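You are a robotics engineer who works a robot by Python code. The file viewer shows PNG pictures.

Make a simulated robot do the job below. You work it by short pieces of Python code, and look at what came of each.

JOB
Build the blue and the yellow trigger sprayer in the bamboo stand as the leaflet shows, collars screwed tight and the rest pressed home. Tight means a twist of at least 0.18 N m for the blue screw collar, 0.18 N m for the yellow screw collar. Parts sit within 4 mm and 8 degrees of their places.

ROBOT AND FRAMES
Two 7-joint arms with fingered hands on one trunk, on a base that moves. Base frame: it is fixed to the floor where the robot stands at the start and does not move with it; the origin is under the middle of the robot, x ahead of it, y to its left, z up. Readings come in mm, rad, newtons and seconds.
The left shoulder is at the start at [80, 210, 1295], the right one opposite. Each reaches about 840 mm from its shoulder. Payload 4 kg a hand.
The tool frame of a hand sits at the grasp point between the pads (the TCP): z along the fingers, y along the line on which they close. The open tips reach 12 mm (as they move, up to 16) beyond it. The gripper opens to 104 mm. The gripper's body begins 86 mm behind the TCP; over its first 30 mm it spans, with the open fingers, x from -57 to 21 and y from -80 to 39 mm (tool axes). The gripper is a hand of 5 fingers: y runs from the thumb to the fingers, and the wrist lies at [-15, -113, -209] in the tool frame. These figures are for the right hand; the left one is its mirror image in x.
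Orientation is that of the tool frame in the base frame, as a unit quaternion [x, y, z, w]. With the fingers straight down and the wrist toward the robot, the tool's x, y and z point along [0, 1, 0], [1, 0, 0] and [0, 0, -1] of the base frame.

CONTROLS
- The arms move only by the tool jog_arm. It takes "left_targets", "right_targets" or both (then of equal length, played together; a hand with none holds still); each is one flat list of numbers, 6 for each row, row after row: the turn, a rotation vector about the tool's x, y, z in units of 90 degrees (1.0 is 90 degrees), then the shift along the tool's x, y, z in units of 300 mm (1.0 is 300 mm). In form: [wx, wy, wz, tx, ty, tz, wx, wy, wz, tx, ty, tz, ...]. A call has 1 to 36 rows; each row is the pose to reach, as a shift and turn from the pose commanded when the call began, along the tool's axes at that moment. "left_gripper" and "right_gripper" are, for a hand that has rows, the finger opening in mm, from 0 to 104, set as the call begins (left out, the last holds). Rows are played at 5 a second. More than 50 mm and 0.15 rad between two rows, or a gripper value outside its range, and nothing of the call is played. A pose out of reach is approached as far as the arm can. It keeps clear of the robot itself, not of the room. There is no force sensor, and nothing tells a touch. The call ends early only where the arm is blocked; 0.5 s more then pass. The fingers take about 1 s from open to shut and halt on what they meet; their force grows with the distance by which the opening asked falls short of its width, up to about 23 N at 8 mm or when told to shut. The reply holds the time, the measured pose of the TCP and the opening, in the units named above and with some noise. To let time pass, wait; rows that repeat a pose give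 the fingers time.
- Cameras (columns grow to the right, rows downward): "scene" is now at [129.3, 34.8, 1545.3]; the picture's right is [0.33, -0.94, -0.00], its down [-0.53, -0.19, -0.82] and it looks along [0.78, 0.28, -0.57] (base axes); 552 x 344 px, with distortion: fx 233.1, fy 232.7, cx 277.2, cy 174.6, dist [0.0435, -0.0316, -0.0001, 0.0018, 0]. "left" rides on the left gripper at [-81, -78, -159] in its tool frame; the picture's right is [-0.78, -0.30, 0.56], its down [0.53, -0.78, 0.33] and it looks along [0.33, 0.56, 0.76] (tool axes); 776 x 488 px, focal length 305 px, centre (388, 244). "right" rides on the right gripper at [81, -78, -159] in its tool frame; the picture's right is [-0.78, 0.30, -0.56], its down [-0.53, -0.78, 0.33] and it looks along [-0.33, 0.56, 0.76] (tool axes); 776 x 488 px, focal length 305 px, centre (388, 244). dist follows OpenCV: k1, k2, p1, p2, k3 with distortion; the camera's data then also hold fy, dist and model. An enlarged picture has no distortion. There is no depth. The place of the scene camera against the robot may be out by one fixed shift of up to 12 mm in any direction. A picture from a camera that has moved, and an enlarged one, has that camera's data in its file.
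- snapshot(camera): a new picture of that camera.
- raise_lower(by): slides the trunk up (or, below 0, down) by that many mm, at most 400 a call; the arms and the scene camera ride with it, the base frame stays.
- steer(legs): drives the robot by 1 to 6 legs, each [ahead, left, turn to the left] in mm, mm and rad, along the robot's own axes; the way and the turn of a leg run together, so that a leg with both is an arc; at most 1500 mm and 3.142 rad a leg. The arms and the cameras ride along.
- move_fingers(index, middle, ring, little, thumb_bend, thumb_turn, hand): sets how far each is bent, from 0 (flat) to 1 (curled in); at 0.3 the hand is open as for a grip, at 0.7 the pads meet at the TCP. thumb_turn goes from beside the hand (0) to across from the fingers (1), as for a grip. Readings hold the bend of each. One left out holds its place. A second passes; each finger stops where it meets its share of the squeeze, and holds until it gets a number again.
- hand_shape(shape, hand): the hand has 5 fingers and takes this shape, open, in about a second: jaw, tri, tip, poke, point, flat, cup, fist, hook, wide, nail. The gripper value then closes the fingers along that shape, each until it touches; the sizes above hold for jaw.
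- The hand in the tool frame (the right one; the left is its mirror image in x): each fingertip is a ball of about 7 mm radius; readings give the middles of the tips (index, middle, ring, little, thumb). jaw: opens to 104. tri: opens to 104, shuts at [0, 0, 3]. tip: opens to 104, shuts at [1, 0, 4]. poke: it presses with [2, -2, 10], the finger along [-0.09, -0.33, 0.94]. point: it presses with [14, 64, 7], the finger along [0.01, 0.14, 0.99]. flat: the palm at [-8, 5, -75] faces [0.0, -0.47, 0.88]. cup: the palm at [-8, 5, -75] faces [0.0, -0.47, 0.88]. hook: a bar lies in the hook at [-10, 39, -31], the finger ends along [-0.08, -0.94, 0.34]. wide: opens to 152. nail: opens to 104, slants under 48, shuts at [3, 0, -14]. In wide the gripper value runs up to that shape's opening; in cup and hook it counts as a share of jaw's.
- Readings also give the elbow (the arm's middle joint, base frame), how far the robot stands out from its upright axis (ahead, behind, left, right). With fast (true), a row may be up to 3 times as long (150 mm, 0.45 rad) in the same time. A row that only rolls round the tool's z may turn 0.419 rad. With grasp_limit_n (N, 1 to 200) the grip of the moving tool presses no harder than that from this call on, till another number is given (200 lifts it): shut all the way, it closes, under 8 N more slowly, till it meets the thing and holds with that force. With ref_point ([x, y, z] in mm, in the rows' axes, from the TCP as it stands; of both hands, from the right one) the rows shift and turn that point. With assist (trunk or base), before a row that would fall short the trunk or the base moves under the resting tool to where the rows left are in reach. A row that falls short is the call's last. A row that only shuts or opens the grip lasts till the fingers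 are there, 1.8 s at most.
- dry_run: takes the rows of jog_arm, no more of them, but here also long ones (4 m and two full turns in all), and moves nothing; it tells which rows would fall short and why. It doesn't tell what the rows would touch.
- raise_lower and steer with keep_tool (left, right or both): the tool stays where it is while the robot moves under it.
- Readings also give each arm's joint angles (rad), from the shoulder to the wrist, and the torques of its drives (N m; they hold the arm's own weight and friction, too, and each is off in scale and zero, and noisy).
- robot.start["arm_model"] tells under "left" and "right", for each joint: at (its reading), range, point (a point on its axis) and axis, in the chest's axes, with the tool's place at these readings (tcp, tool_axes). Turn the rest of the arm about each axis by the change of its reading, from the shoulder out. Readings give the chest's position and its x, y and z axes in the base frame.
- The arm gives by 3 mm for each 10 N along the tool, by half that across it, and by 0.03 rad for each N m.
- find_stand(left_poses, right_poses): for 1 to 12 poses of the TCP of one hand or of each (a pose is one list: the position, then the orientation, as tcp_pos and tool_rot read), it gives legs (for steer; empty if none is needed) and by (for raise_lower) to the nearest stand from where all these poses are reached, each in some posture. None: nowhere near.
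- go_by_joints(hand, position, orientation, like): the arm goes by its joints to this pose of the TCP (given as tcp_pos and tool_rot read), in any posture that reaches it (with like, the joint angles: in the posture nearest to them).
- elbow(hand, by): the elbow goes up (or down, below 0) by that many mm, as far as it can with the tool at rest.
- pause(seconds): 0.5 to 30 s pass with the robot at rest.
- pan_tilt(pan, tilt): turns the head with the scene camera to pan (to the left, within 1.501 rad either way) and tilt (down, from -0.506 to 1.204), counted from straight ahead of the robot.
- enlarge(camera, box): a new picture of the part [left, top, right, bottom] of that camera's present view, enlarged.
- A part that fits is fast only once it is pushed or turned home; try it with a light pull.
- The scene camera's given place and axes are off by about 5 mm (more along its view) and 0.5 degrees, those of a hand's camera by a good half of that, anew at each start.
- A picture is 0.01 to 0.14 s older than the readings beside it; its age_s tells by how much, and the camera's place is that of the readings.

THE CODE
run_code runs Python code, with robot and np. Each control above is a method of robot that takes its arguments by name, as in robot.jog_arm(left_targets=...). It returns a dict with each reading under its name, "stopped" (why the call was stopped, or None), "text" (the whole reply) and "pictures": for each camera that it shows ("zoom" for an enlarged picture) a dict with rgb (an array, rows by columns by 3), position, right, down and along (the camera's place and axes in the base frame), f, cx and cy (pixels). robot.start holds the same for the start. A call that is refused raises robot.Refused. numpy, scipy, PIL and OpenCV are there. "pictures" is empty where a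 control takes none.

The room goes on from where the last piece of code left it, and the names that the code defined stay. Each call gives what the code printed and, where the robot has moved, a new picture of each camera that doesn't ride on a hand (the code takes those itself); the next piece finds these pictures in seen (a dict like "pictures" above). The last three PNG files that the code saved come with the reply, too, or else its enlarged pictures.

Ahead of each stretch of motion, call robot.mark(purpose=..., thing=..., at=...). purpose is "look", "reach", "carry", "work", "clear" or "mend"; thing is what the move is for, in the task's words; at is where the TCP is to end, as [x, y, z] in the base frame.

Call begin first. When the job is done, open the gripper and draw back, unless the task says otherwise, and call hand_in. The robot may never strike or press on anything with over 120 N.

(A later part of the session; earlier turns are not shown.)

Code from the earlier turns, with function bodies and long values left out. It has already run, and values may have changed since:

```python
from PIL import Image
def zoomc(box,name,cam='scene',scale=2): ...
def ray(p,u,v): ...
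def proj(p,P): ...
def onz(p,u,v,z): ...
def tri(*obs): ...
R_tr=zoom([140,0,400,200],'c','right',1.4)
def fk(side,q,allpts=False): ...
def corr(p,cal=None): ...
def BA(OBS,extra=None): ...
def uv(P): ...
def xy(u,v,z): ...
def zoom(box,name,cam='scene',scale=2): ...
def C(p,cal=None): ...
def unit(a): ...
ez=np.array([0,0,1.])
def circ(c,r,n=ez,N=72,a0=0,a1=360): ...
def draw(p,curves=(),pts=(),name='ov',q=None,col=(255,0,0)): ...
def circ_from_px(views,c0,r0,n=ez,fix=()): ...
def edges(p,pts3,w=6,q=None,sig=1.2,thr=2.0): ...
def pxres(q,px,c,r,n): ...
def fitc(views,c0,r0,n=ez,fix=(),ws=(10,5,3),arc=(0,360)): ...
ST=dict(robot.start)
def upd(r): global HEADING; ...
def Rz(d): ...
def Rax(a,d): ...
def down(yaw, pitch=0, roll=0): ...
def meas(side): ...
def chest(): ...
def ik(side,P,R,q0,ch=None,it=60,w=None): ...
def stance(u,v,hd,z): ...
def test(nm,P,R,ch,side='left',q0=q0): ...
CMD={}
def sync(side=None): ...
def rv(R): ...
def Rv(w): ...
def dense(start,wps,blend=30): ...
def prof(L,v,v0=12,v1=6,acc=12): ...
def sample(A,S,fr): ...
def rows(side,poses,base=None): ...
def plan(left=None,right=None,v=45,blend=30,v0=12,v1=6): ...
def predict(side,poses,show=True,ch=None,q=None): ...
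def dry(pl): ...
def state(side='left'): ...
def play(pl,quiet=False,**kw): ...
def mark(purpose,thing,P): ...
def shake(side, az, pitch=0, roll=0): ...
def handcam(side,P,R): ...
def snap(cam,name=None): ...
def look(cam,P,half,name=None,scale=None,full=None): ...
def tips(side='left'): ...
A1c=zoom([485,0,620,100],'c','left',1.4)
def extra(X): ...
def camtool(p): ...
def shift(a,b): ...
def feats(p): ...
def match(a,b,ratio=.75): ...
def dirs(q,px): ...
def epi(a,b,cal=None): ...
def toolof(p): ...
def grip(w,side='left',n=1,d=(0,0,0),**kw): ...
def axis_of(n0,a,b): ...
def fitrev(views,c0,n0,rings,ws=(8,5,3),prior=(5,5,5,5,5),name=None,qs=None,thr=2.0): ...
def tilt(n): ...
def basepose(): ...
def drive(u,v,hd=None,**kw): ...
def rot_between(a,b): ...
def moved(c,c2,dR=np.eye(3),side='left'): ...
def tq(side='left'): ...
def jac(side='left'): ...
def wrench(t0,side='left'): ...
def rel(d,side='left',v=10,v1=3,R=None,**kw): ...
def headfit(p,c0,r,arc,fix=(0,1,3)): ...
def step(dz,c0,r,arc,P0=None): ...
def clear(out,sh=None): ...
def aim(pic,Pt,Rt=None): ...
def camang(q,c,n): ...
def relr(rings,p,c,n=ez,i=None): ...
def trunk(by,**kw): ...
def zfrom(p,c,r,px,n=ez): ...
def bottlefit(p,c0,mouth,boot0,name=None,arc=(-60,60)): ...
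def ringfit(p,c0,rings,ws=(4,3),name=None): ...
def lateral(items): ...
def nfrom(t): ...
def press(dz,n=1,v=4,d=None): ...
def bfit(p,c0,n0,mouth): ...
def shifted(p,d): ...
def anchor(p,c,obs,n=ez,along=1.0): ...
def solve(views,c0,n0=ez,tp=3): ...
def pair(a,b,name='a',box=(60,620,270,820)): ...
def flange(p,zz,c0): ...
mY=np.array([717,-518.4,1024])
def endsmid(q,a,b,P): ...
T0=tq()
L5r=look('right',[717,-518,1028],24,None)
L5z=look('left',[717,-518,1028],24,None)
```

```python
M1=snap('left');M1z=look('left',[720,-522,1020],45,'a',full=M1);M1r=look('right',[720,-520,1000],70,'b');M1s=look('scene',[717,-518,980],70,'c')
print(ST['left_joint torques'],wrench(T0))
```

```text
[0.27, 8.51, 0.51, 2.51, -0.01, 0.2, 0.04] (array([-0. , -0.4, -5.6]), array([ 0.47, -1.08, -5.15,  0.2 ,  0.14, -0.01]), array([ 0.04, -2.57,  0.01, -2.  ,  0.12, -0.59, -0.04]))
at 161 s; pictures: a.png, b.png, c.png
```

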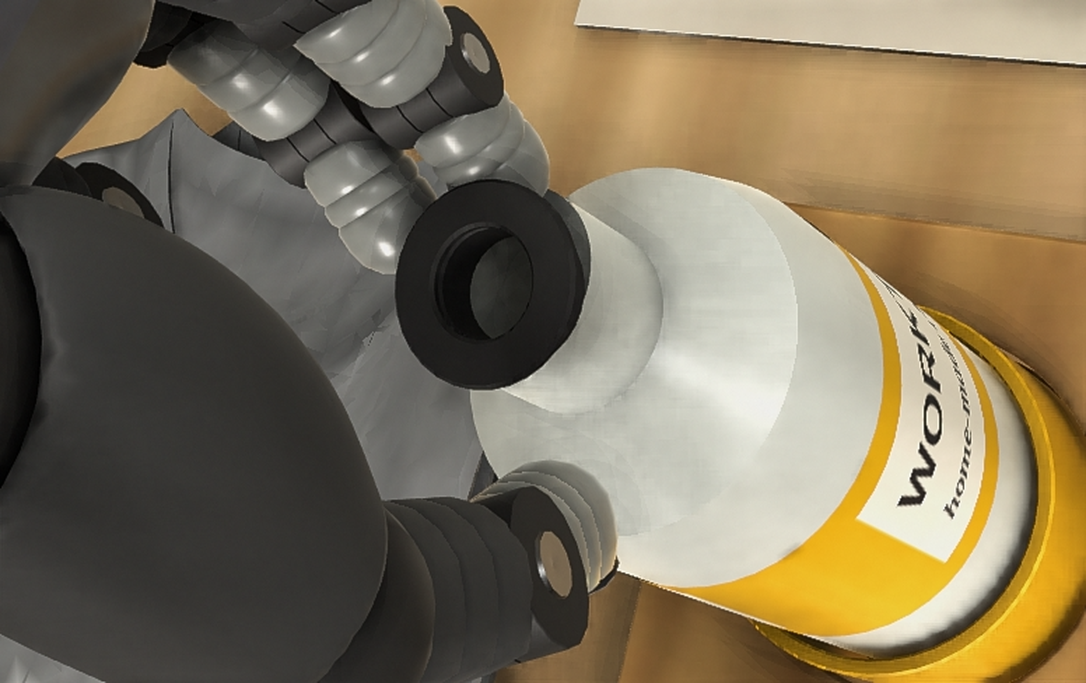

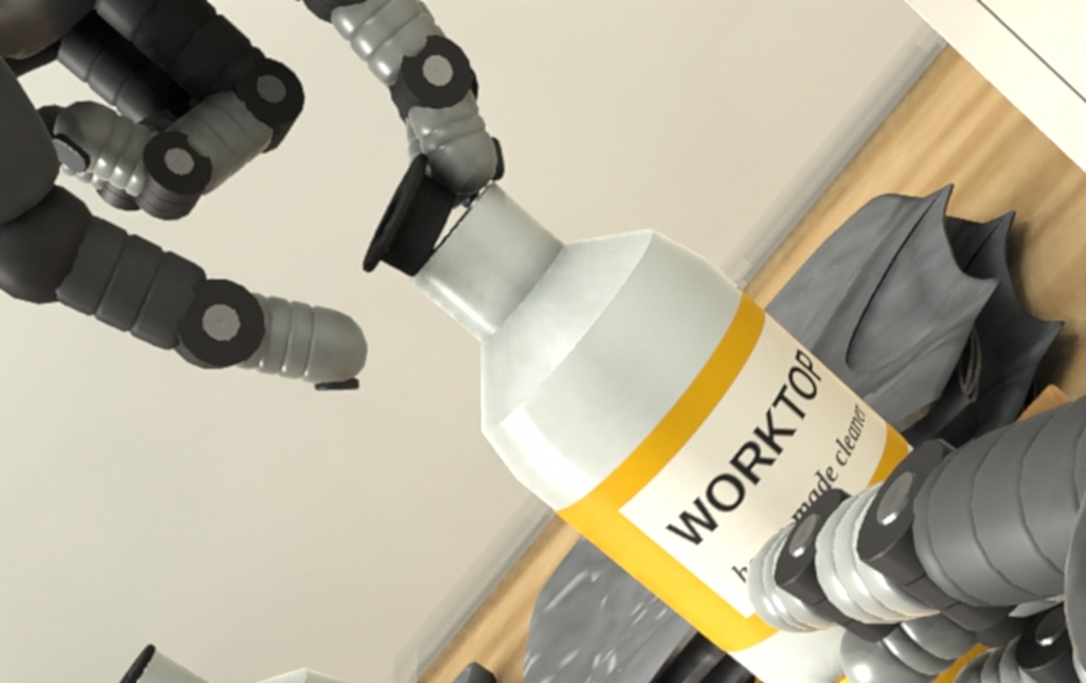

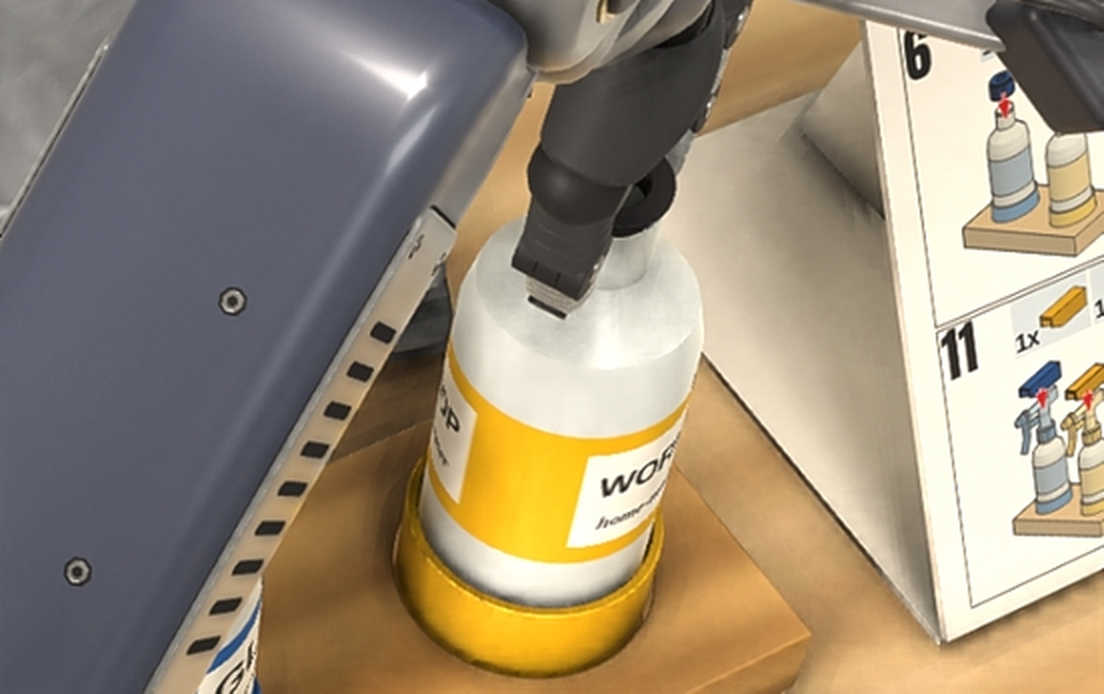

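```python
r=CMD['left'][1];rel(r@[0,-7,0],v=1.5,v1=1.5);print(wrench(T0)[0],ST['left_fingertips'])
L5r=look('right',[717,-518,1028],24,None);L5z=look('left',[717,-518,1028],30,None);pair(L5z,L5r)
```

```text
t 162.9 left tcp [ 711.4 -512.9 1037. ] meas-cmd [-1.2 -3.5  1.5] rot [-0.35 -0.46  0.11] open 32.6 q [-0.365, 0.639, 0.017, 1.578, -0.169, -1.578, 0.201] elb [ 549. -207. 1051.] chest z 1302.2
[-0.7  0.4 -6.2] [[-8.8, 23.2, 3.9], [9.3, 22.7, 4.1], [25.6, -6.9, -55.7], [36.2, -7.1, -62.0], [0.1, -23.3, 3.3]]
at 163 s; pictures: scene, a.png
```

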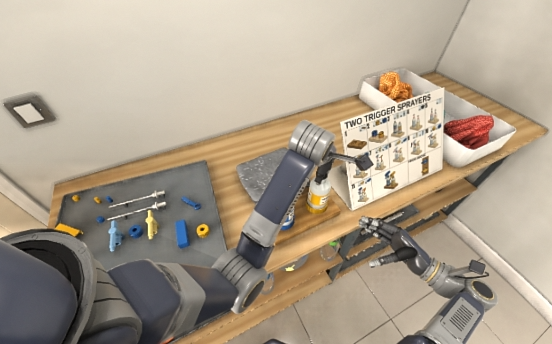

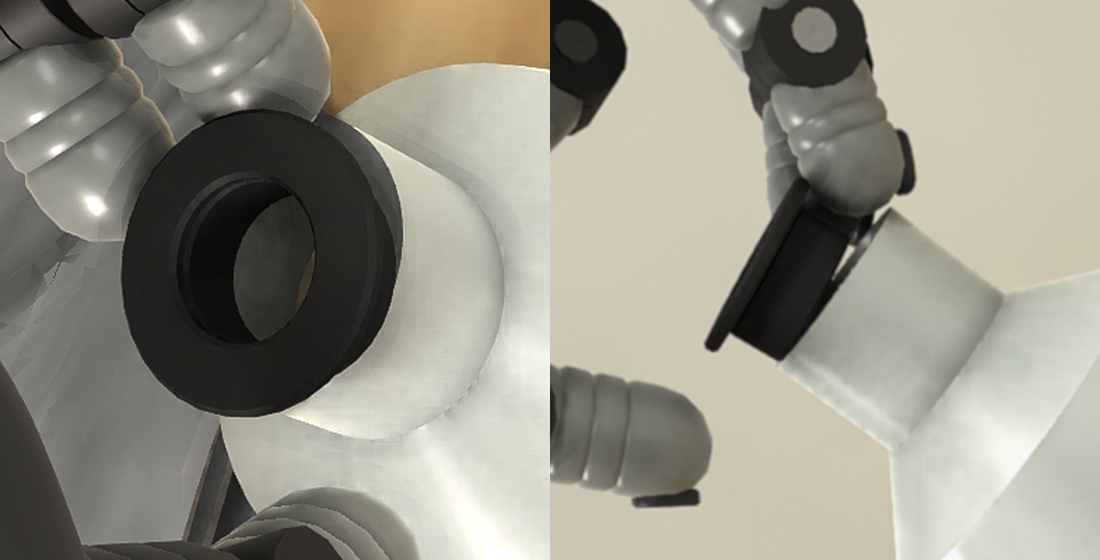

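```python
rel([0,0,3.6],v=1.2,v1=1.2);print(wrench(T0)[0],ST['left_fingertips'])
L5r=look('right',[717,-518,1028],24,None);L5z=look('left',[717,-518,1028],30,None);pair(L5z,L5r)
```

```text
t 163.9 left tcp [ 712.8 -511.  1038.1] meas-cmd [ 0.2 -1.7 -1. ] rot [-0.05 -0.25 -0.04] open 32.0 q [-0.365, 0.644, 0.017, 1.58, -0.169, -1.588, 0.199] elb [ 551. -209. 1050.] chest z 1302.1
[-0.4  0.1 -3.4] [[-8.8, 23.2, 3.9], [8.3, 24.0, 4.6], [25.6, -6.9, -55.7], [36.2, -7.1, -62.0], [0.1, -23.3, 3.3]]
at 164 s; pictures: scene, a.png
```

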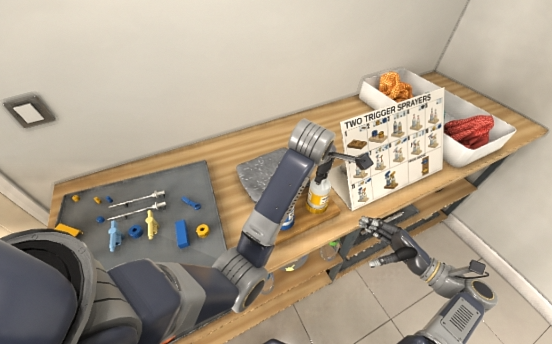

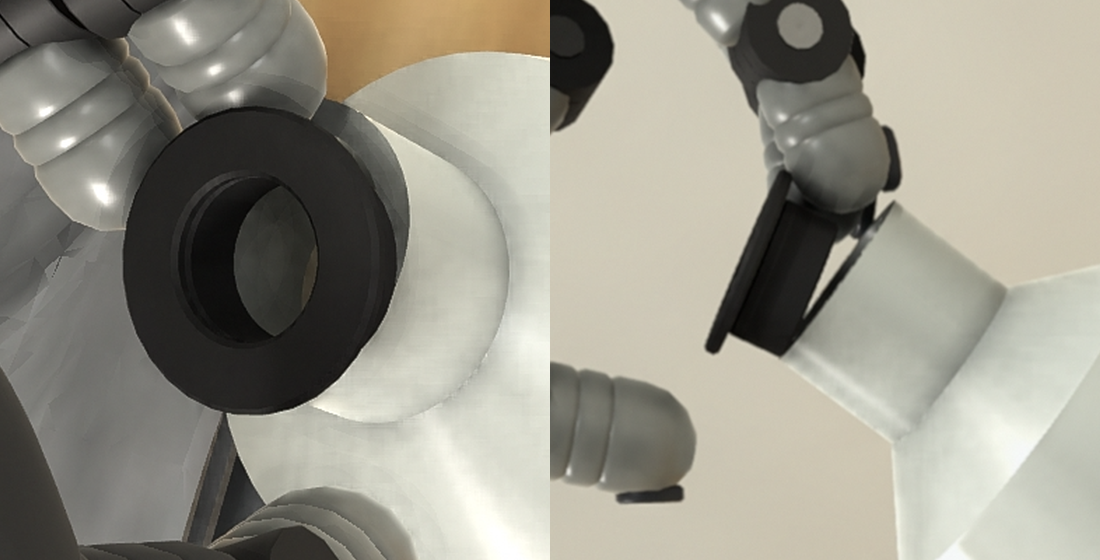

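```python
rel(r@[0,6,-.7],v=1.5,v1=1.5,quiet=True)
L5r=look('right',[717,-518,1028],24,None);L5z=look('left',[717,-518,1028],30,None);pair(L5z,L5r)
```

```text
at 165 s; pictures: scene, a.png
```

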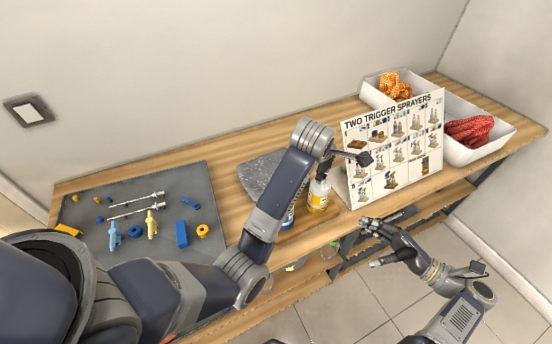

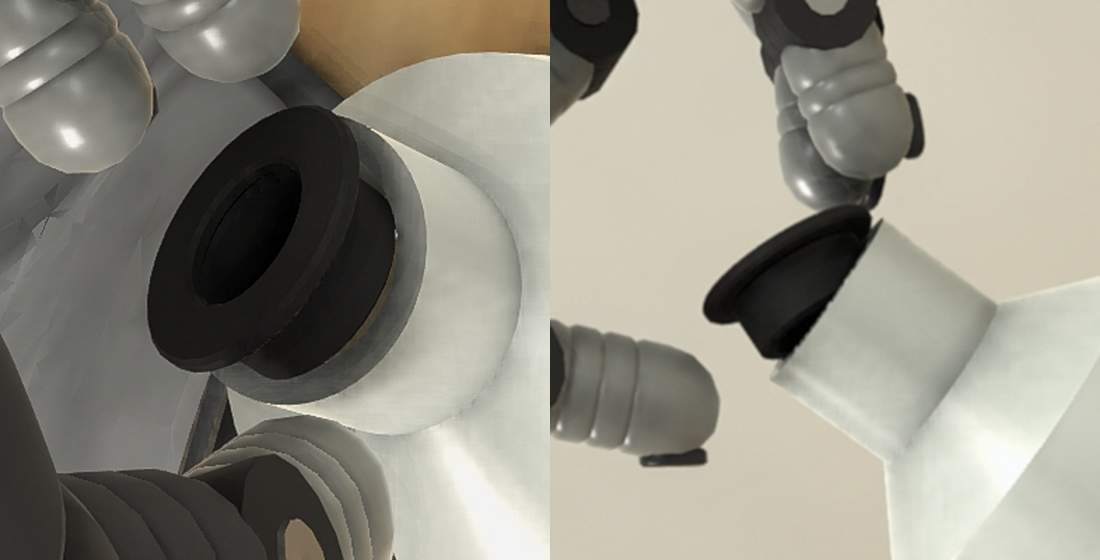

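```python
N1=snap('left');N1z=look('left',[717,-518,1028],20,'a',full=N1);N1r=look('right',[717,-518,1028],20,'b')
q0=ST['left_joint angles']
for yaw in (-110,-125,-140):
    for dz in (0,70):
        ch=(chest()[0]+[0,0,dz],chest()[1]);q=q0
        for y in np.linspace(-50,yaw,8): q,e,pts=ik('left',np.array([717,-518,1036.]),down(y),q,ch)
        print(yaw,dz,round(e),q,pts[3].round(),pts[5].round())
```

```text
-110 0 0 [-0.13  0.82  0.03  1.26  0.52 -1.69 -0.87] [ 608. -222. 1083.] [ 770. -417. 1245.]
-110 70 0 [-0.11  0.71 -0.    1.19  0.54 -1.53 -0.95] [ 596. -199. 1132.] [ 770. -417. 1245.]
-125 0 0 [-0.1   0.9   0.01  1.1   0.63 -1.77 -1.11] [ 625. -232. 1101.] [ 794. -434. 1245.]
-125 70 0 [-0.08  0.8  -0.03  1.03  0.64 -1.61 -1.2 ] [ 615. -212. 1150.] [ 794. -434. 1245.]
-140 0 0 [-0.08  1.   -0.03  0.92  0.7  -1.84 -1.34] [ 640. -243. 1124.] [ 814. -457. 1245.]
-140 70 0 [-0.06  0.91 -0.07  0.84  0.71 -1.69 -1.44] [ 633. -227. 1173.] [ 814. -457. 1245.]
at 165 s; pictures: a.png, b.png
```

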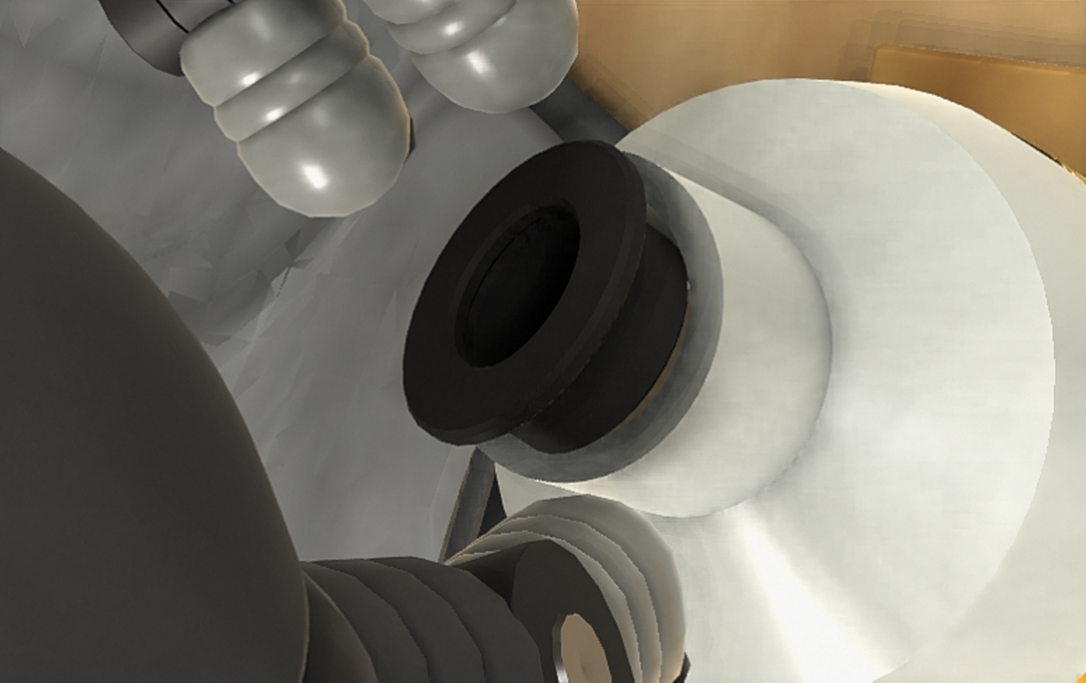

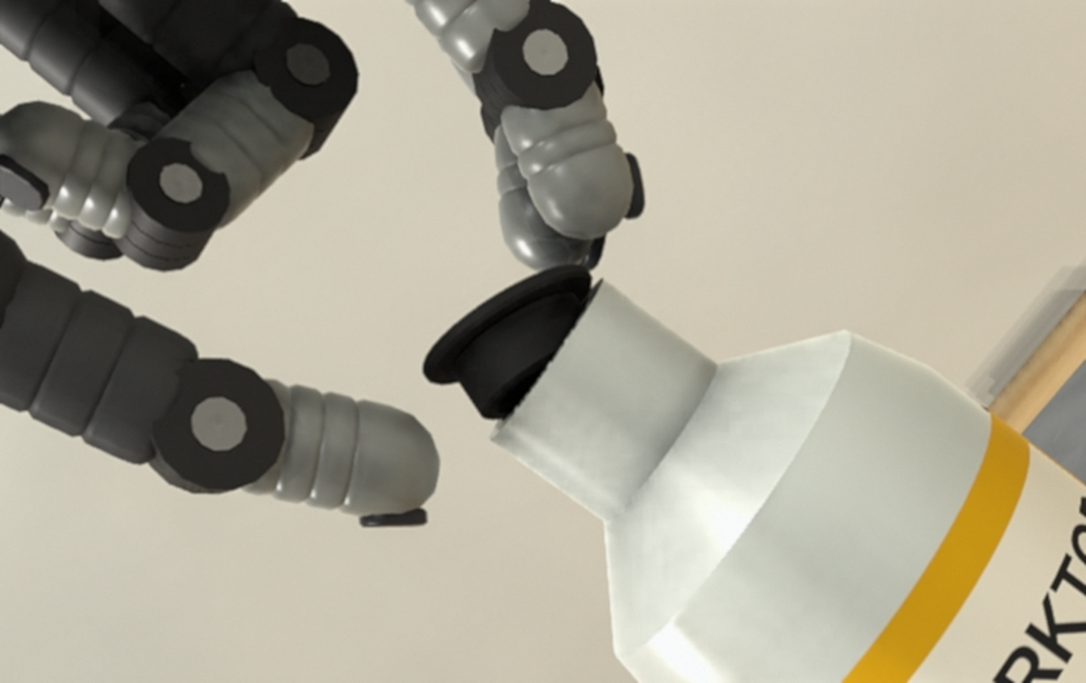

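```python
qa=anchor(N1z,mY,[(13.4,0,[(723,295),(712,225),(680,180),(630,153),(705,375),(660,440),(590,480),(530,478),(485,452)])],along=.3)
qb=anchor(N1r,mY,[(13.4,0,[(601,280),(491,437),(548,361),(575,322)])],along=.3)
c,n=solve([(qa,[(7.3,0,[(560,205),(580,235),(555,305),(485,367),(456,335),(475,262),(520,215)]),(13.4,-.4,[(590,141),(520,165),(440,260),(403,365)]),(13.4,-1.8,[(646,215),(625,295),(570,375),(500,436)]),(9.7,-8,[(688,290),(665,365),(600,435)])]),
           (qb,[(13.4,-.4,[(570,265),(500,292),(440,340),(424,368)]),(13.4,-1.8,[(590,280),(440,383)]),(9.7,-8,[(487,418)])])],[718,-519.5,1031],nfrom([22,-18]),tp=20)
print(c,tilt(n),np.degrees(np.arccos(n[2])),np.degrees(np.arctan2(n[1],n[0])),c-mY)
G_=[(13.4,-.4),(13.4,-1.8),(7.3,0),(9.7,-8)]
a_=draw(N1z,[circ(c+h*n,r,n) for r,h in G_]+[circ(mY,13.4),circ(mY,10.36)],q=qa,name=None);b_=draw(N1r,[circ(c+h*n,r,n) for r,h in G_]+[circ(mY,13.4),circ(mY,10.36)],q=qb,name=None)
Image.fromarray(np.hstack([a_[100:550,350:800],b_[100:550,350:800]])).save('a.png')
low=circ(c-8*n,9.7,n);k=np.argmax(low[:,2]);print(low[k]-mY)
```

```text
anchor left [-0.58  2.75 -0.52] rms px 1.41
anchor right [ 0.47 -1.72 -1.74] rms px 3.96
solve rms px 6.31
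[ 717.94 -518.65 1031.83] [ 25.46 -15.59] 28.88961588873015 -30.382358565370595 [ 0.94 -0.25  7.83]
[-9.66  6.1   5.51]
at 165 s; pictures: a.png
```

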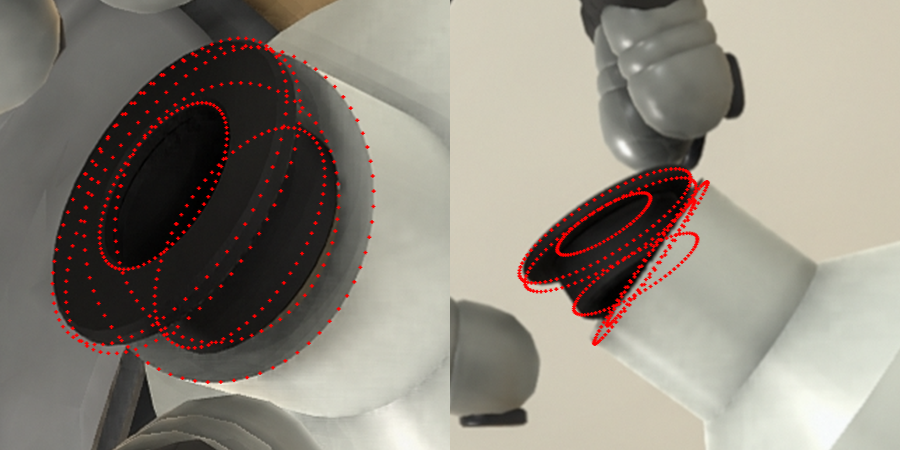

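```python
P,R=toolof(N1);th=P+(qa['position']-C(N1z)['position'])+R@np.array([0.1,-23.3,3.3]);print(th-mY)
edge=circ(c-.3*n,13.2,n);edge=edge[np.argmax(edge[:,2])];lat=unit([n[0],n[1],0]);ball=edge+7.2*unit(-.25*lat+ez);print(edge-mY,ball-mY)
d=ball-th;p,r=CMD['left']
play(plan(left=[(p+[0,0,d[2]+3]-lat*1,r),(p+d+[0,0,3],r),(p+d+[0,0,-.5],r)],v=5,blend=2,v0=4,v1=2))
L5r=look('right',[717,-518,1032],24,None);L5z=look('left',[717,-518,1032],30,None);pair(L5z,L5r)
```

```text
[-15.46  22.77  10.89]
[-9.07  5.81 13.94] [-10.58   6.69  20.93]
t 167.2 left tcp [ 721.1 -531.8 1048.2] meas-cmd [-0.2 -1.8 -1.1] rot [ 0.14 -0.08  0.01] open 32.2 q [-0.365, 0.724, 0.016, 1.48, -0.169, -1.576, 0.202] elb [ 558. -227. 1065.] chest z 1302.8
at 167 s; pictures: scene, a.png
```

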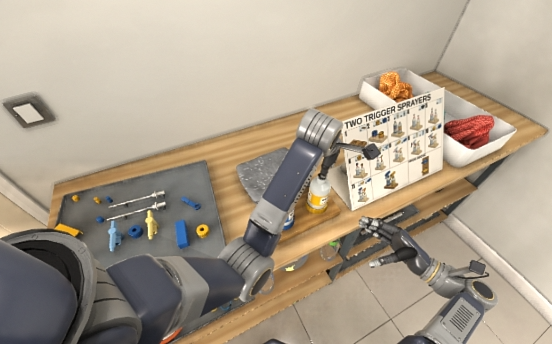

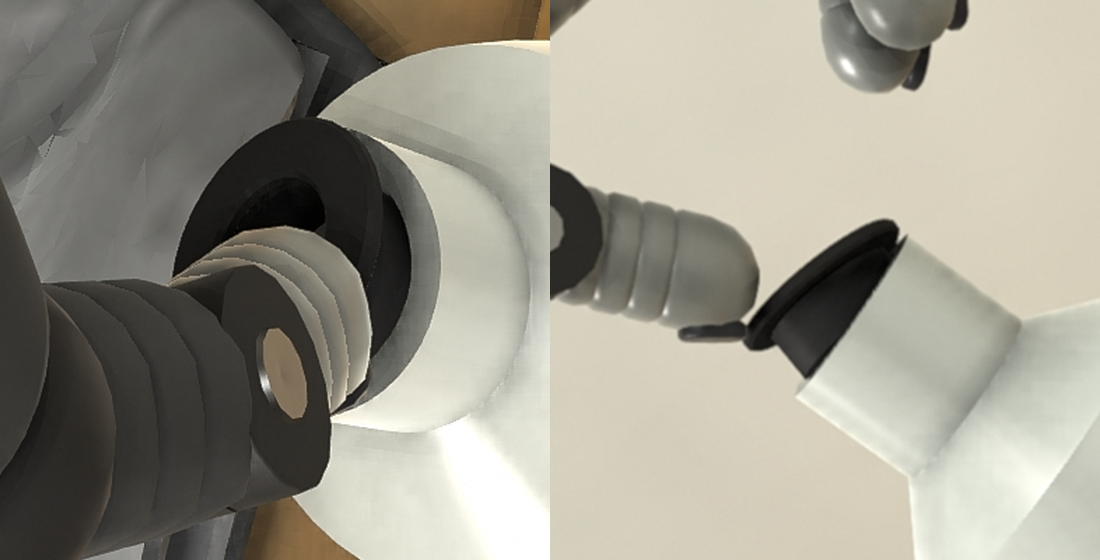

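```python
T0=tq();rel(lat*.8+[0,0,-3],v=1.2,v1=1.2);print(wrench(T0)[0])
L5r=look('right',[717,-518,1032],24,None);L5z=look('left',[717,-518,1032],30,None);pair(L5z,L5r)
```

```text
t 168.1 left tcp [ 721.8 -532.8 1044.9] meas-cmd [-0.3 -2.4 -1.4] rot [ 0.14 -0.08  0.01] open 32.2 q [-0.363, 0.717, 0.016, 1.478, -0.168, -1.566, 0.202] elb [ 561. -229. 1063.] chest z 1302.7
[ 0.3 -0.4 -0.9]
at 168 s; pictures: scene, a.png
```

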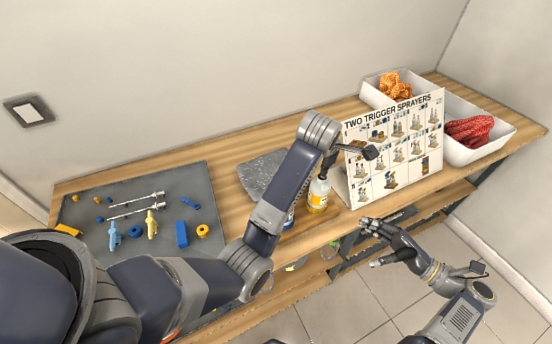

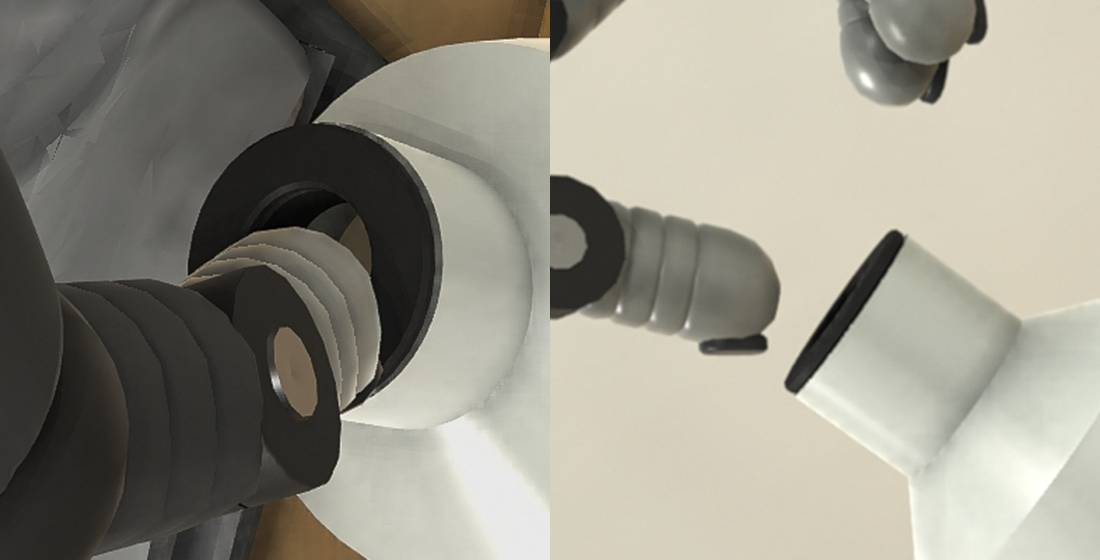

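```python
N2=snap('left');N2z=look('left',[717,-518,1026],30,None,full=N2);c0=np.array([717,-520,1025.7])
t=camang(C(N2z),c0,ez);x,e,E=fitc([N2z],c0,13.3,fix=(2,3),ws=(30,15,6,3),arc=(t+40,t+190));print(x,e)
mark('work','gasket',[717,-518,1037])
g=aim(N2,np.array([x[0],x[1],1045])-CMD['left'][1]@[.6,1.2,0])
play(plan(left=[g],v=6,v0=5,v1=4),left_gripper=8,grasp_limit_n=200);T0=tq()
rel([0,0,-15],v=5);print(wrench(T0)[0])
L5r=look('right',[717,-518,1032],24,None);L5z=look('left',[717,-518,1032],30,None);pair(L5z,L5r)
O1=look('scene',[985,0,880],110,'b')
```

```text
[ 718.09 -520.15 1025.7    13.3 ] 0.27
t 169.1 left tcp [ 716.6 -521.3 1044.2] meas-cmd [-0.6 -3.2 -1.9] rot [ 0.14 -0.08  0.01] open 10.7 q [-0.361, 0.684, 0.017, 1.536, -0.168, -1.587, 0.197] elb [ 552. -216. 1056.] chest z 1302.8
t 170.2 left tcp [ 716.  -521.3 1039.6] meas-cmd [-1.1 -3.2  8.5] rot [-0.27 -0.31  0.01] open 9.1 q [-0.361, 0.674, 0.017, 1.524, -0.164, -1.56, 0.201] elb [ 554. -213. 1057.] chest z 1303.8
[  2.4  -3.2 -17.1]
at 170 s; pictures: scene, a.png, b.png
```

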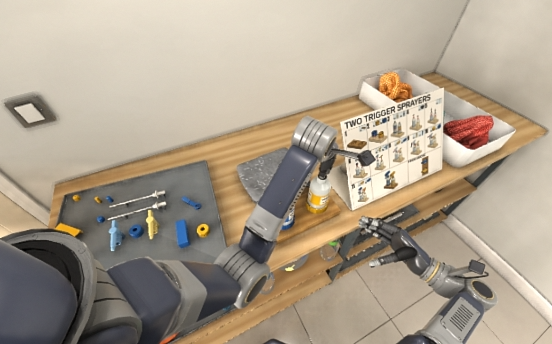

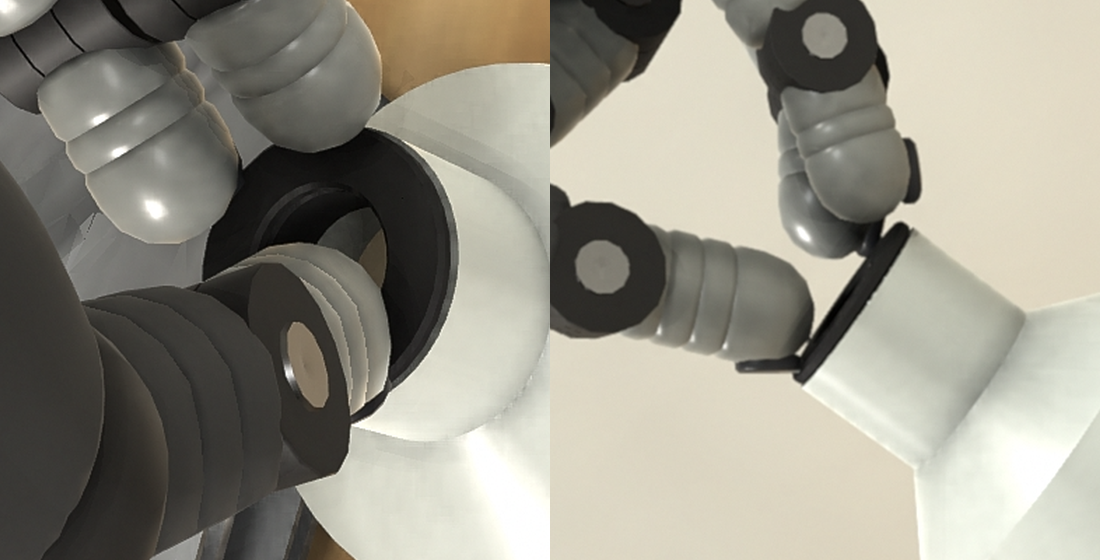

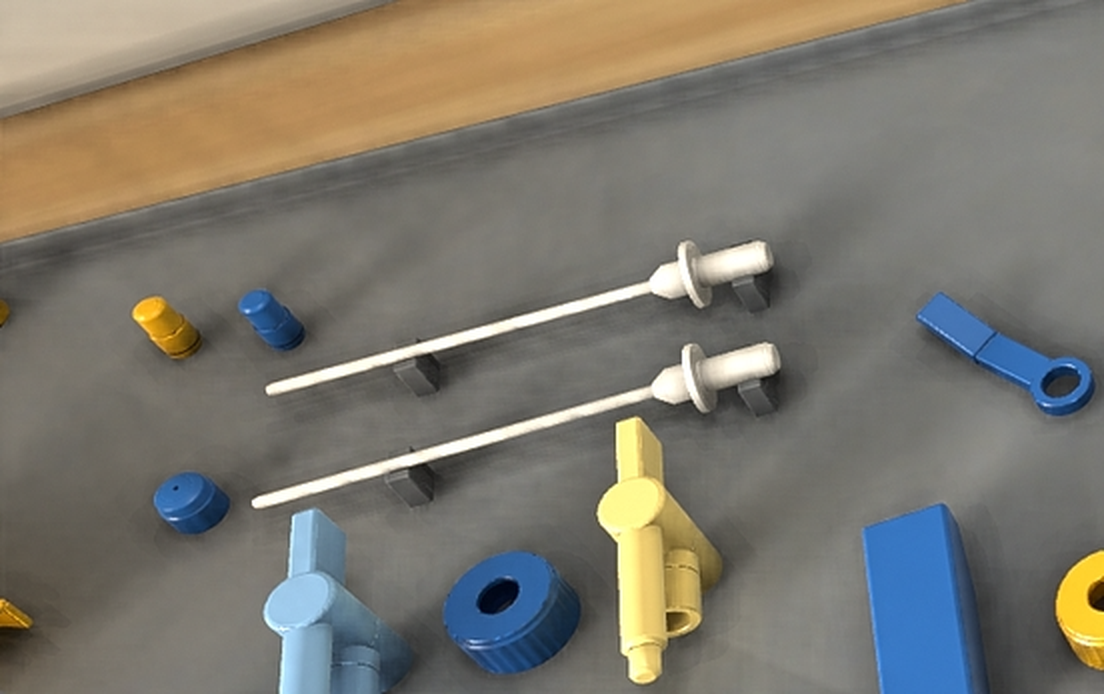

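```python
q=C(O1);zt=880.5
for nm,px in dict(near=[(253,503),(652,393),(668,387),(700,378),(780,357)],far=[(266,390),(650,287),(664,283),(695,274),(773,255)]).items():
    Ps=[onz(q,*p,zt) for p in px];print(nm,[p.round(1) for p in Ps],[round(np.linalg.norm(p-Ps[0]),1) for p in Ps],np.degrees(np.arctan2(*(Ps[0]-Ps[-1])[1::-1])))
print('supports',[onz(q,*p,878).round(1) for p in [(412,462),(752,382),(415,358),(745,279)]])
print('fin end',onz(q,630,420,913),onz(q,306,512,913),'stem',onz(q,631,502,914),onz(q,298,599,914))
qq=C(A1c)
print('radii',[np.linalg.norm(onz(qq,*a,zt)-onz(qq,*b,zt)) for a,b in [((160,73),(232,222))]])
print(tri((C(A1c),118,220),(C(O1),650,287)),tri((C(A1c),280,332),(C(O1),652,393)),tri((C(A1c),193,148),(C(O1),695,274),(C(R_tr),632,227)))
s=C(O1);d=(np.array([1000,-40,880])-s['position'])@s['along'];print('mm per px',d/s['f'])
```

```text
near [array([959.8,  99.7, 880.5]), array([946. , -30.9, 880.5]), array([946.1, -36.4, 880.5]), array([945.1, -47.4, 880.5]), array([941.7, -75.1, 880.5])] [np.float64(0.0), np.float64(131.3), np.float64(136.8), np.float64(147.9), np.float64(175.7)] 84.08425586542779
far [array([1009.4,   94.9,  880.5]), array([996.2, -36.1, 880.5]), array([995.8, -41.1, 880.5]), array([995. , -52.2, 880.5]), array([991.2, -80.1, 880.5])] [np.float64(0.0), np.float64(131.6), np.float64(136.6), np.float64(147.7), np.float64(175.9)] 84.0575786944684
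supports [array([955.4,  49.9, 878. ]), array([937. , -63.6, 878. ]), array([1003. ,   46.4,  878. ]), array([986.5, -68.3, 878. ])]
fin end [909.54 -32.01 913.  ] [919.29  68.3  913.  ] stem [874.97 -28.85 914.  ] [884.8   71.03 914.  ]
radii [np.float64(45.951562621534215)]
(array([998.79, -35.29, 878.76]), [0.7, 0.7]) (array([948.39, -30.16, 879.17]), [0.9, 0.9]) (array([998.52, -51.01, 878.8 ]), [0.6, 1.5, 1.0])
mm per px 0.37834602404893225
at 170 s; pictures: none, as the robot has not moved
```

```python
tdir=unit([np.cos(np.radians(84.06)),np.sin(np.radians(84.06)),0])
flN=np.array([948.2,-46.4,880]);flF=np.array([998.2,-51.2,880])
def toolR(y,z): y=unit(y);z=unit(z);return np.array([np.cross(y,z),y,z]).T
yT=np.cross(tdir,ez);RT=toolR(yT,unit(tdir-ez));print(RT.round(2))
gN=flN-8.6*tdir
mark('clear','gasket',CMD['left'][0]+[0,0,50])
rel([0,0,52],v=25,v1=12,quiet=True)
upd(robot.hand_shape(shape='tip',hand='left'));print(ST['left_fingertips'])
mark('reach','dip tube',gN)
pre=gN-RT@[0,0,4]+[0,-15,50]
pl=plan(left=[([830,-260,1085],down(-25,0,0)@Rax([0,1,0],15)),(pre+[0,-10,40],RT),(pre,RT)],blend=30)
print(pl['left'][6][1].round(2));predict('left',pl['left']);dry(pl)
```

```text
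[[ 0.07  0.99  0.07]
 [ 0.7  -0.1   0.7 ]
 [ 0.71  0.   -0.71]]
[[-0.7, 57.7, 3.2], [9.4, -4.9, -44.5], [25.6, -6.9, -55.7], [36.0, -8.0, -62.3], [0.2, -59.4, 2.2]]
[[ 0.47  0.87  0.1 ]
 [ 0.85 -0.48  0.2 ]
 [ 0.22 -0.01 -0.98]]
  0 err 0 [-0.34  0.76  0.02  1.58 -0.17 -1.71  0.17] elb [ 564. -233. 1071.] wr [ 657. -414. 1293.]
  4 err 0 [-0.18  0.63  0.04  1.84 -0.31 -1.86  0.06] elb [ 573. -192. 1049.] wr [ 680. -327. 1295.]
  8 err 0 [ 0.08  0.48  0.08  1.94 -0.48 -1.8  -0.14] elb [ 574. -140. 1028.] wr [ 727. -242. 1266.]
  12 err 0 [ 0.28  0.37  0.09  1.6  -0.79 -1.4  -0.08] elb [ 560. -106. 1016.] wr [ 807. -213. 1150.]
  15 err 0 [ 0.32  0.32  0.1   1.46 -0.86 -1.25  0.04] elb [ 548.  -96. 1012.] wr [ 820. -198. 1091.]
16 rows; every row is in reach
left fingertips at the last pose, as now bent (base frame): [[1004.0, 67.0, 930.0], [944.0, 36.0, 971.0], [941.0, 40.0, 990.0], [940.0, 43.0, 1002.0], [889.0, 61.0, 931.0]]
at 172 s; pictures: scene
```

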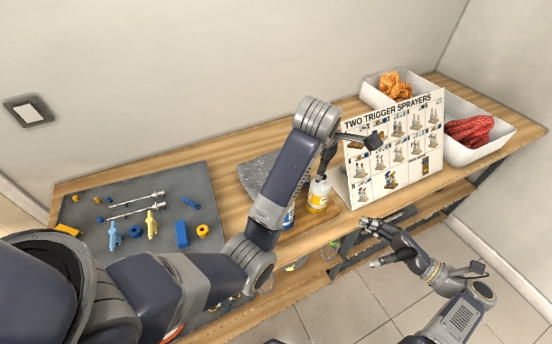

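```python
play(pl,left_gripper=30);print(ST['left_fingertips'])
P1=snap('left','a');P1z=look('left',flN,40,'b',full=P1);P1r=look('right',flN+[0,0,15],45,'c')
```

```text
t 176.7 left tcp [947.9 -75.7 932.4] meas-cmd [ 0.9 -3.  -0.4] rot [-0.07 -0.31 -0.12] open 30.7 q [0.312, 0.309, 0.098, 1.47, -0.864, -1.255, 0.044] elb [ 548.  -92. 1007.] chest z 1302.8
[[0.3, 21.6, 3.0], [8.4, -3.6, -47.1], [25.6, -6.8, -55.2], [36.9, -8.3, -62.4], [-0.4, -23.8, 3.0]]
at 177 s; pictures: scene, a.png, b.png, c.png
```

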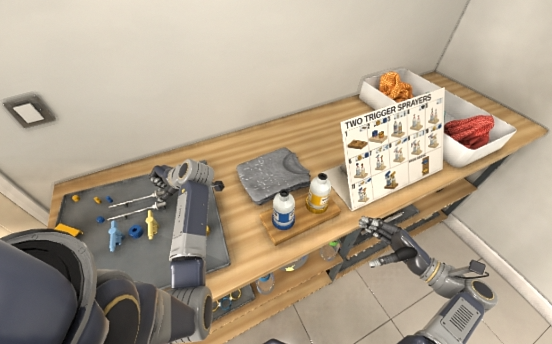

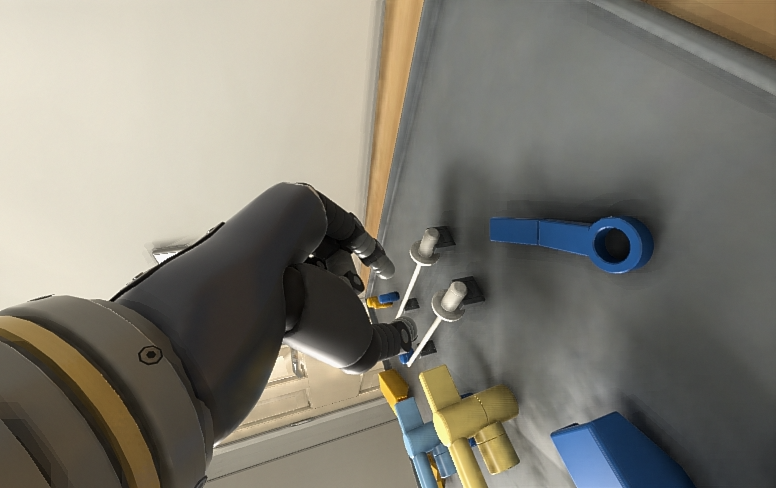

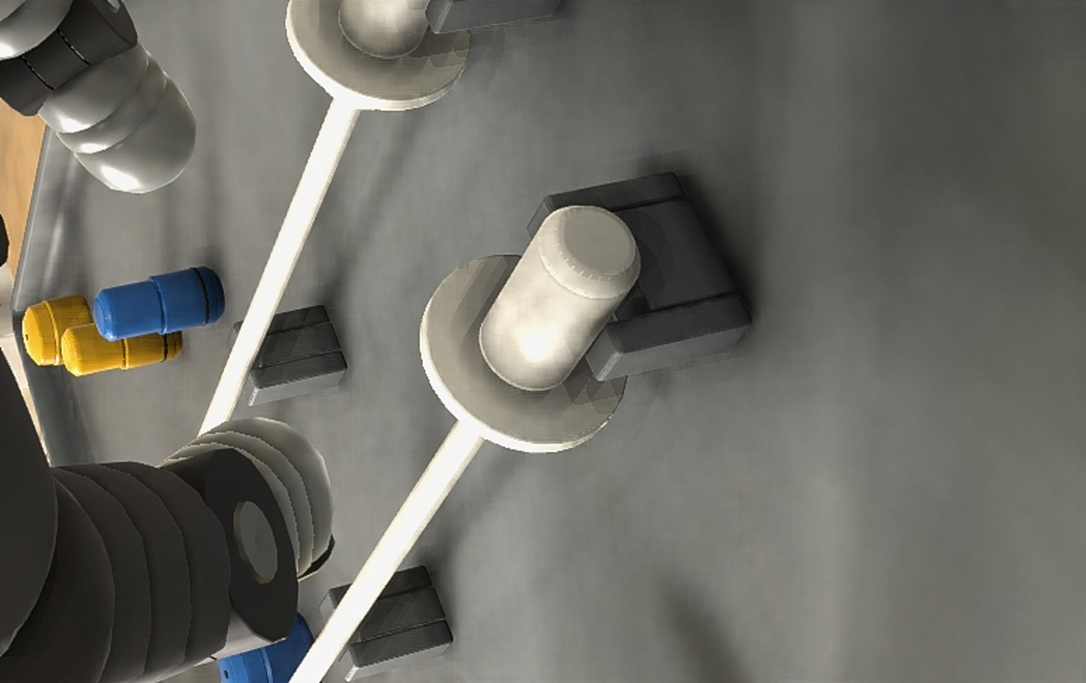

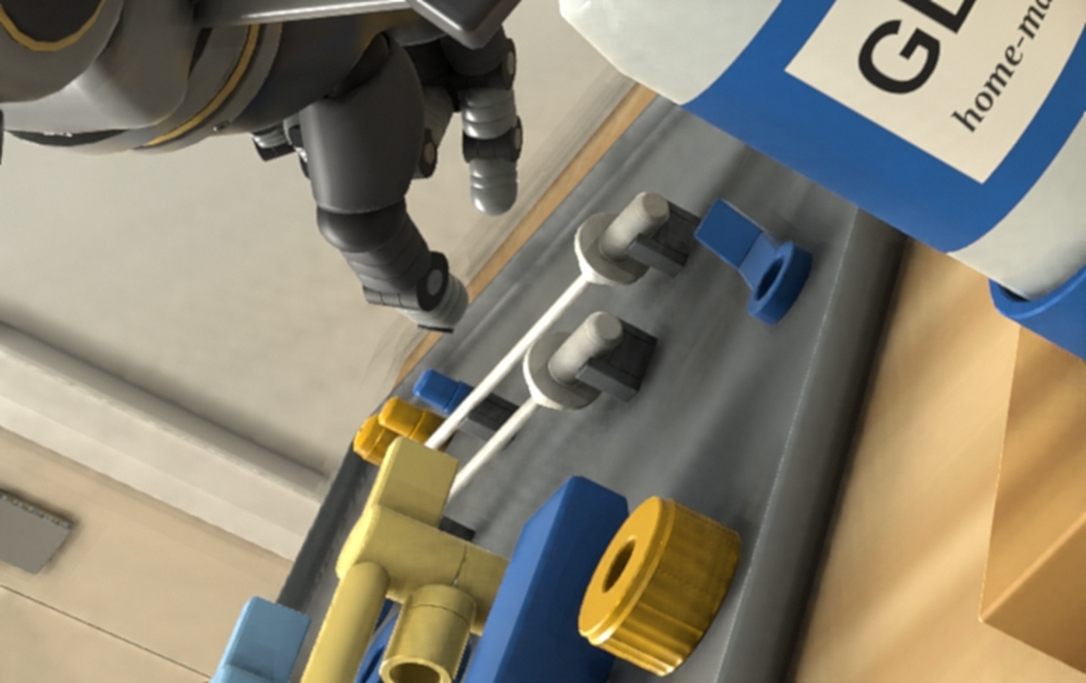

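```python
qP=C(P1z)
print('stub end',tri((qP,591,245),(C(O1),777,357)),tri((qP,591,245),(C(P1r),605,327)))
for zz in (878,880,882):
    se=onz(qP,591,245,zz)
    fl,e=circ_from_px([(P1z,[(500,255),(455,272),(428,335),(450,395),(500,435),(560,443),(610,412),(624,385)])],se+27*tdir,12.7,n=tdir,fix=(2,))
    sb,e2=circ_from_px([(P1z,[(482,340),(492,370),(530,389),(565,380)])],fl[:3],6.3,n=tdir,fix=(0,1,2))
    print(zz,se,fl,e,(fl[:3]-se)@tdir,(fl[:3]-se)@yT,sb[3],'post',[((onz(qP,u,v,zz)-fl[:3])@np.array([tdir,yT]).T).round(1) for u,v in [(588,357),(602,381),(607,324),(622,352)]])
print(toolof(P1)[0])
P1a=zoom([480,195,665,295],'a','left',1.4);P1b=zoom([380,355,560,488],'b','left',1.4)
```

```text
stub end (array([942.08, -74.53, 883.65]), [2.0, 2.0]) (array([944.25, -70.27, 884.36]), [2.2, 2.2])
878 [949.97 -63.63 878.  ] [952.09 -38.57 878.    13.04] 0.15116762749336568 25.1371645894211 -0.48236325333027297 5.984888477972872 post [array([-13.3,  -8.2]), array([-13.9, -11.6]), array([-20.6,  -7.6]), array([-20.9, -11.4])]
880 [948.13 -66.78 880.  ] [950.21 -42.19 880.    12.8 ] 0.14840185625390792 24.677253617014383 -0.4735379197621308 5.87538863286442 post [array([-13.,  -8.]), array([-13.6, -11.4]), array([-20.2,  -7.4]), array([-20.5, -11.2])]
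882 [946.29 -69.94 882.  ] [948.34 -45.8  882.    12.56] 0.14563608501444167 24.217342727036108 -0.46471256459770544 5.765888766759717 post [array([-12.8,  -7.9]), array([-13.3, -11.2]), array([-19.8,  -7.3]), array([-20.1, -11. ])]
[945.84 -75.68 933.12]
at 177 s; pictures: a.png, b.png
```

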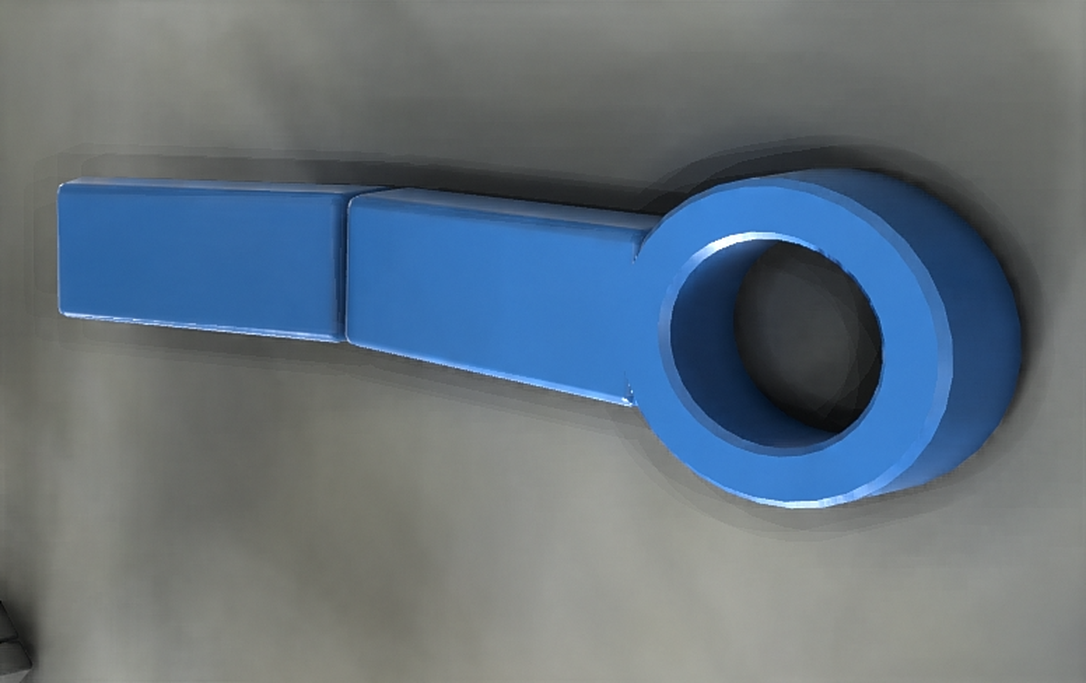

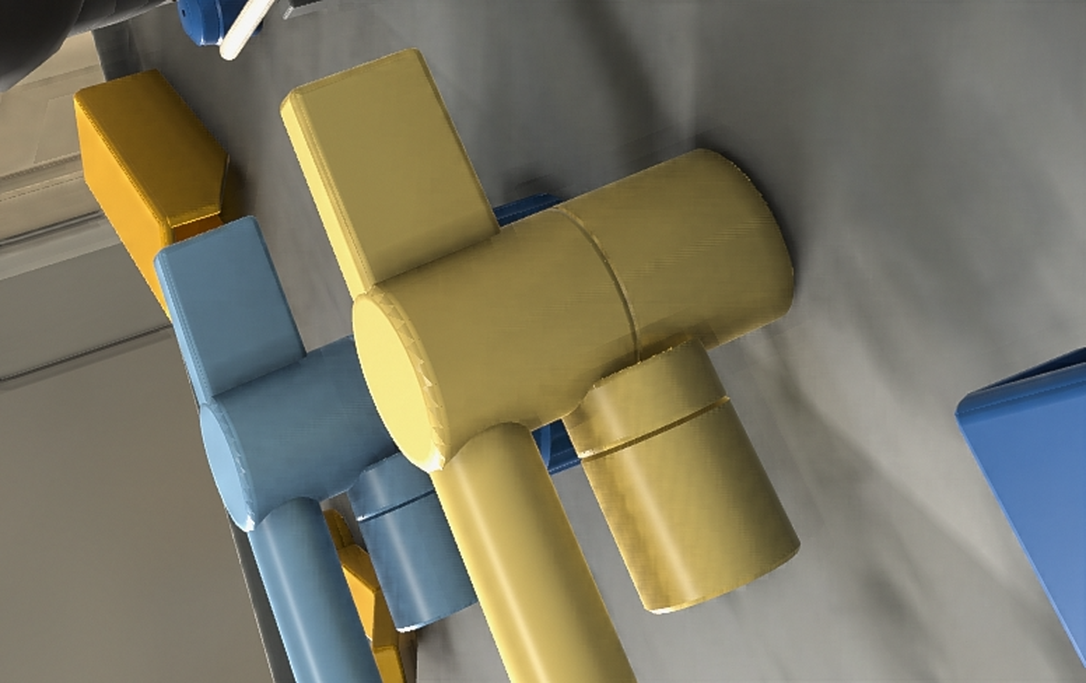

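```python
flf=np.array([948.3,-45.8,882]);gN=flf-6.3*tdir+[0,0,.3]
g=aim(P1,gN-RT@[0,-.5,3.2])
play(plan(left=[(g[0]+[0,-3,20],g[1]),g],v=15,blend=8,v1=4))
P2=snap('left');P2z=look('left',flf,28,'a',full=P2);P2r=look('right',flf,25,'b');P2s=look('scene',flf,30,'c');print(toolof(P2)[0]+RT@[0,-.5,3.2],gN)
```

```text
t 177.9 left tcp [947.8 -54.7 881.9] meas-cmd [-1.3 -3.2 -2.4] rot [ 0.13 -0.21  0.01] open 30.7 q [0.353, 0.26, 0.117, 1.36, -0.892, -1.108, 0.134] elb [ 535.  -85. 1006.] chest z 1302.8
[947.39 -52.12 880.59] [947.65 -52.07 882.3 ]
at 178 s; pictures: scene, a.png, b.png, c.png
```

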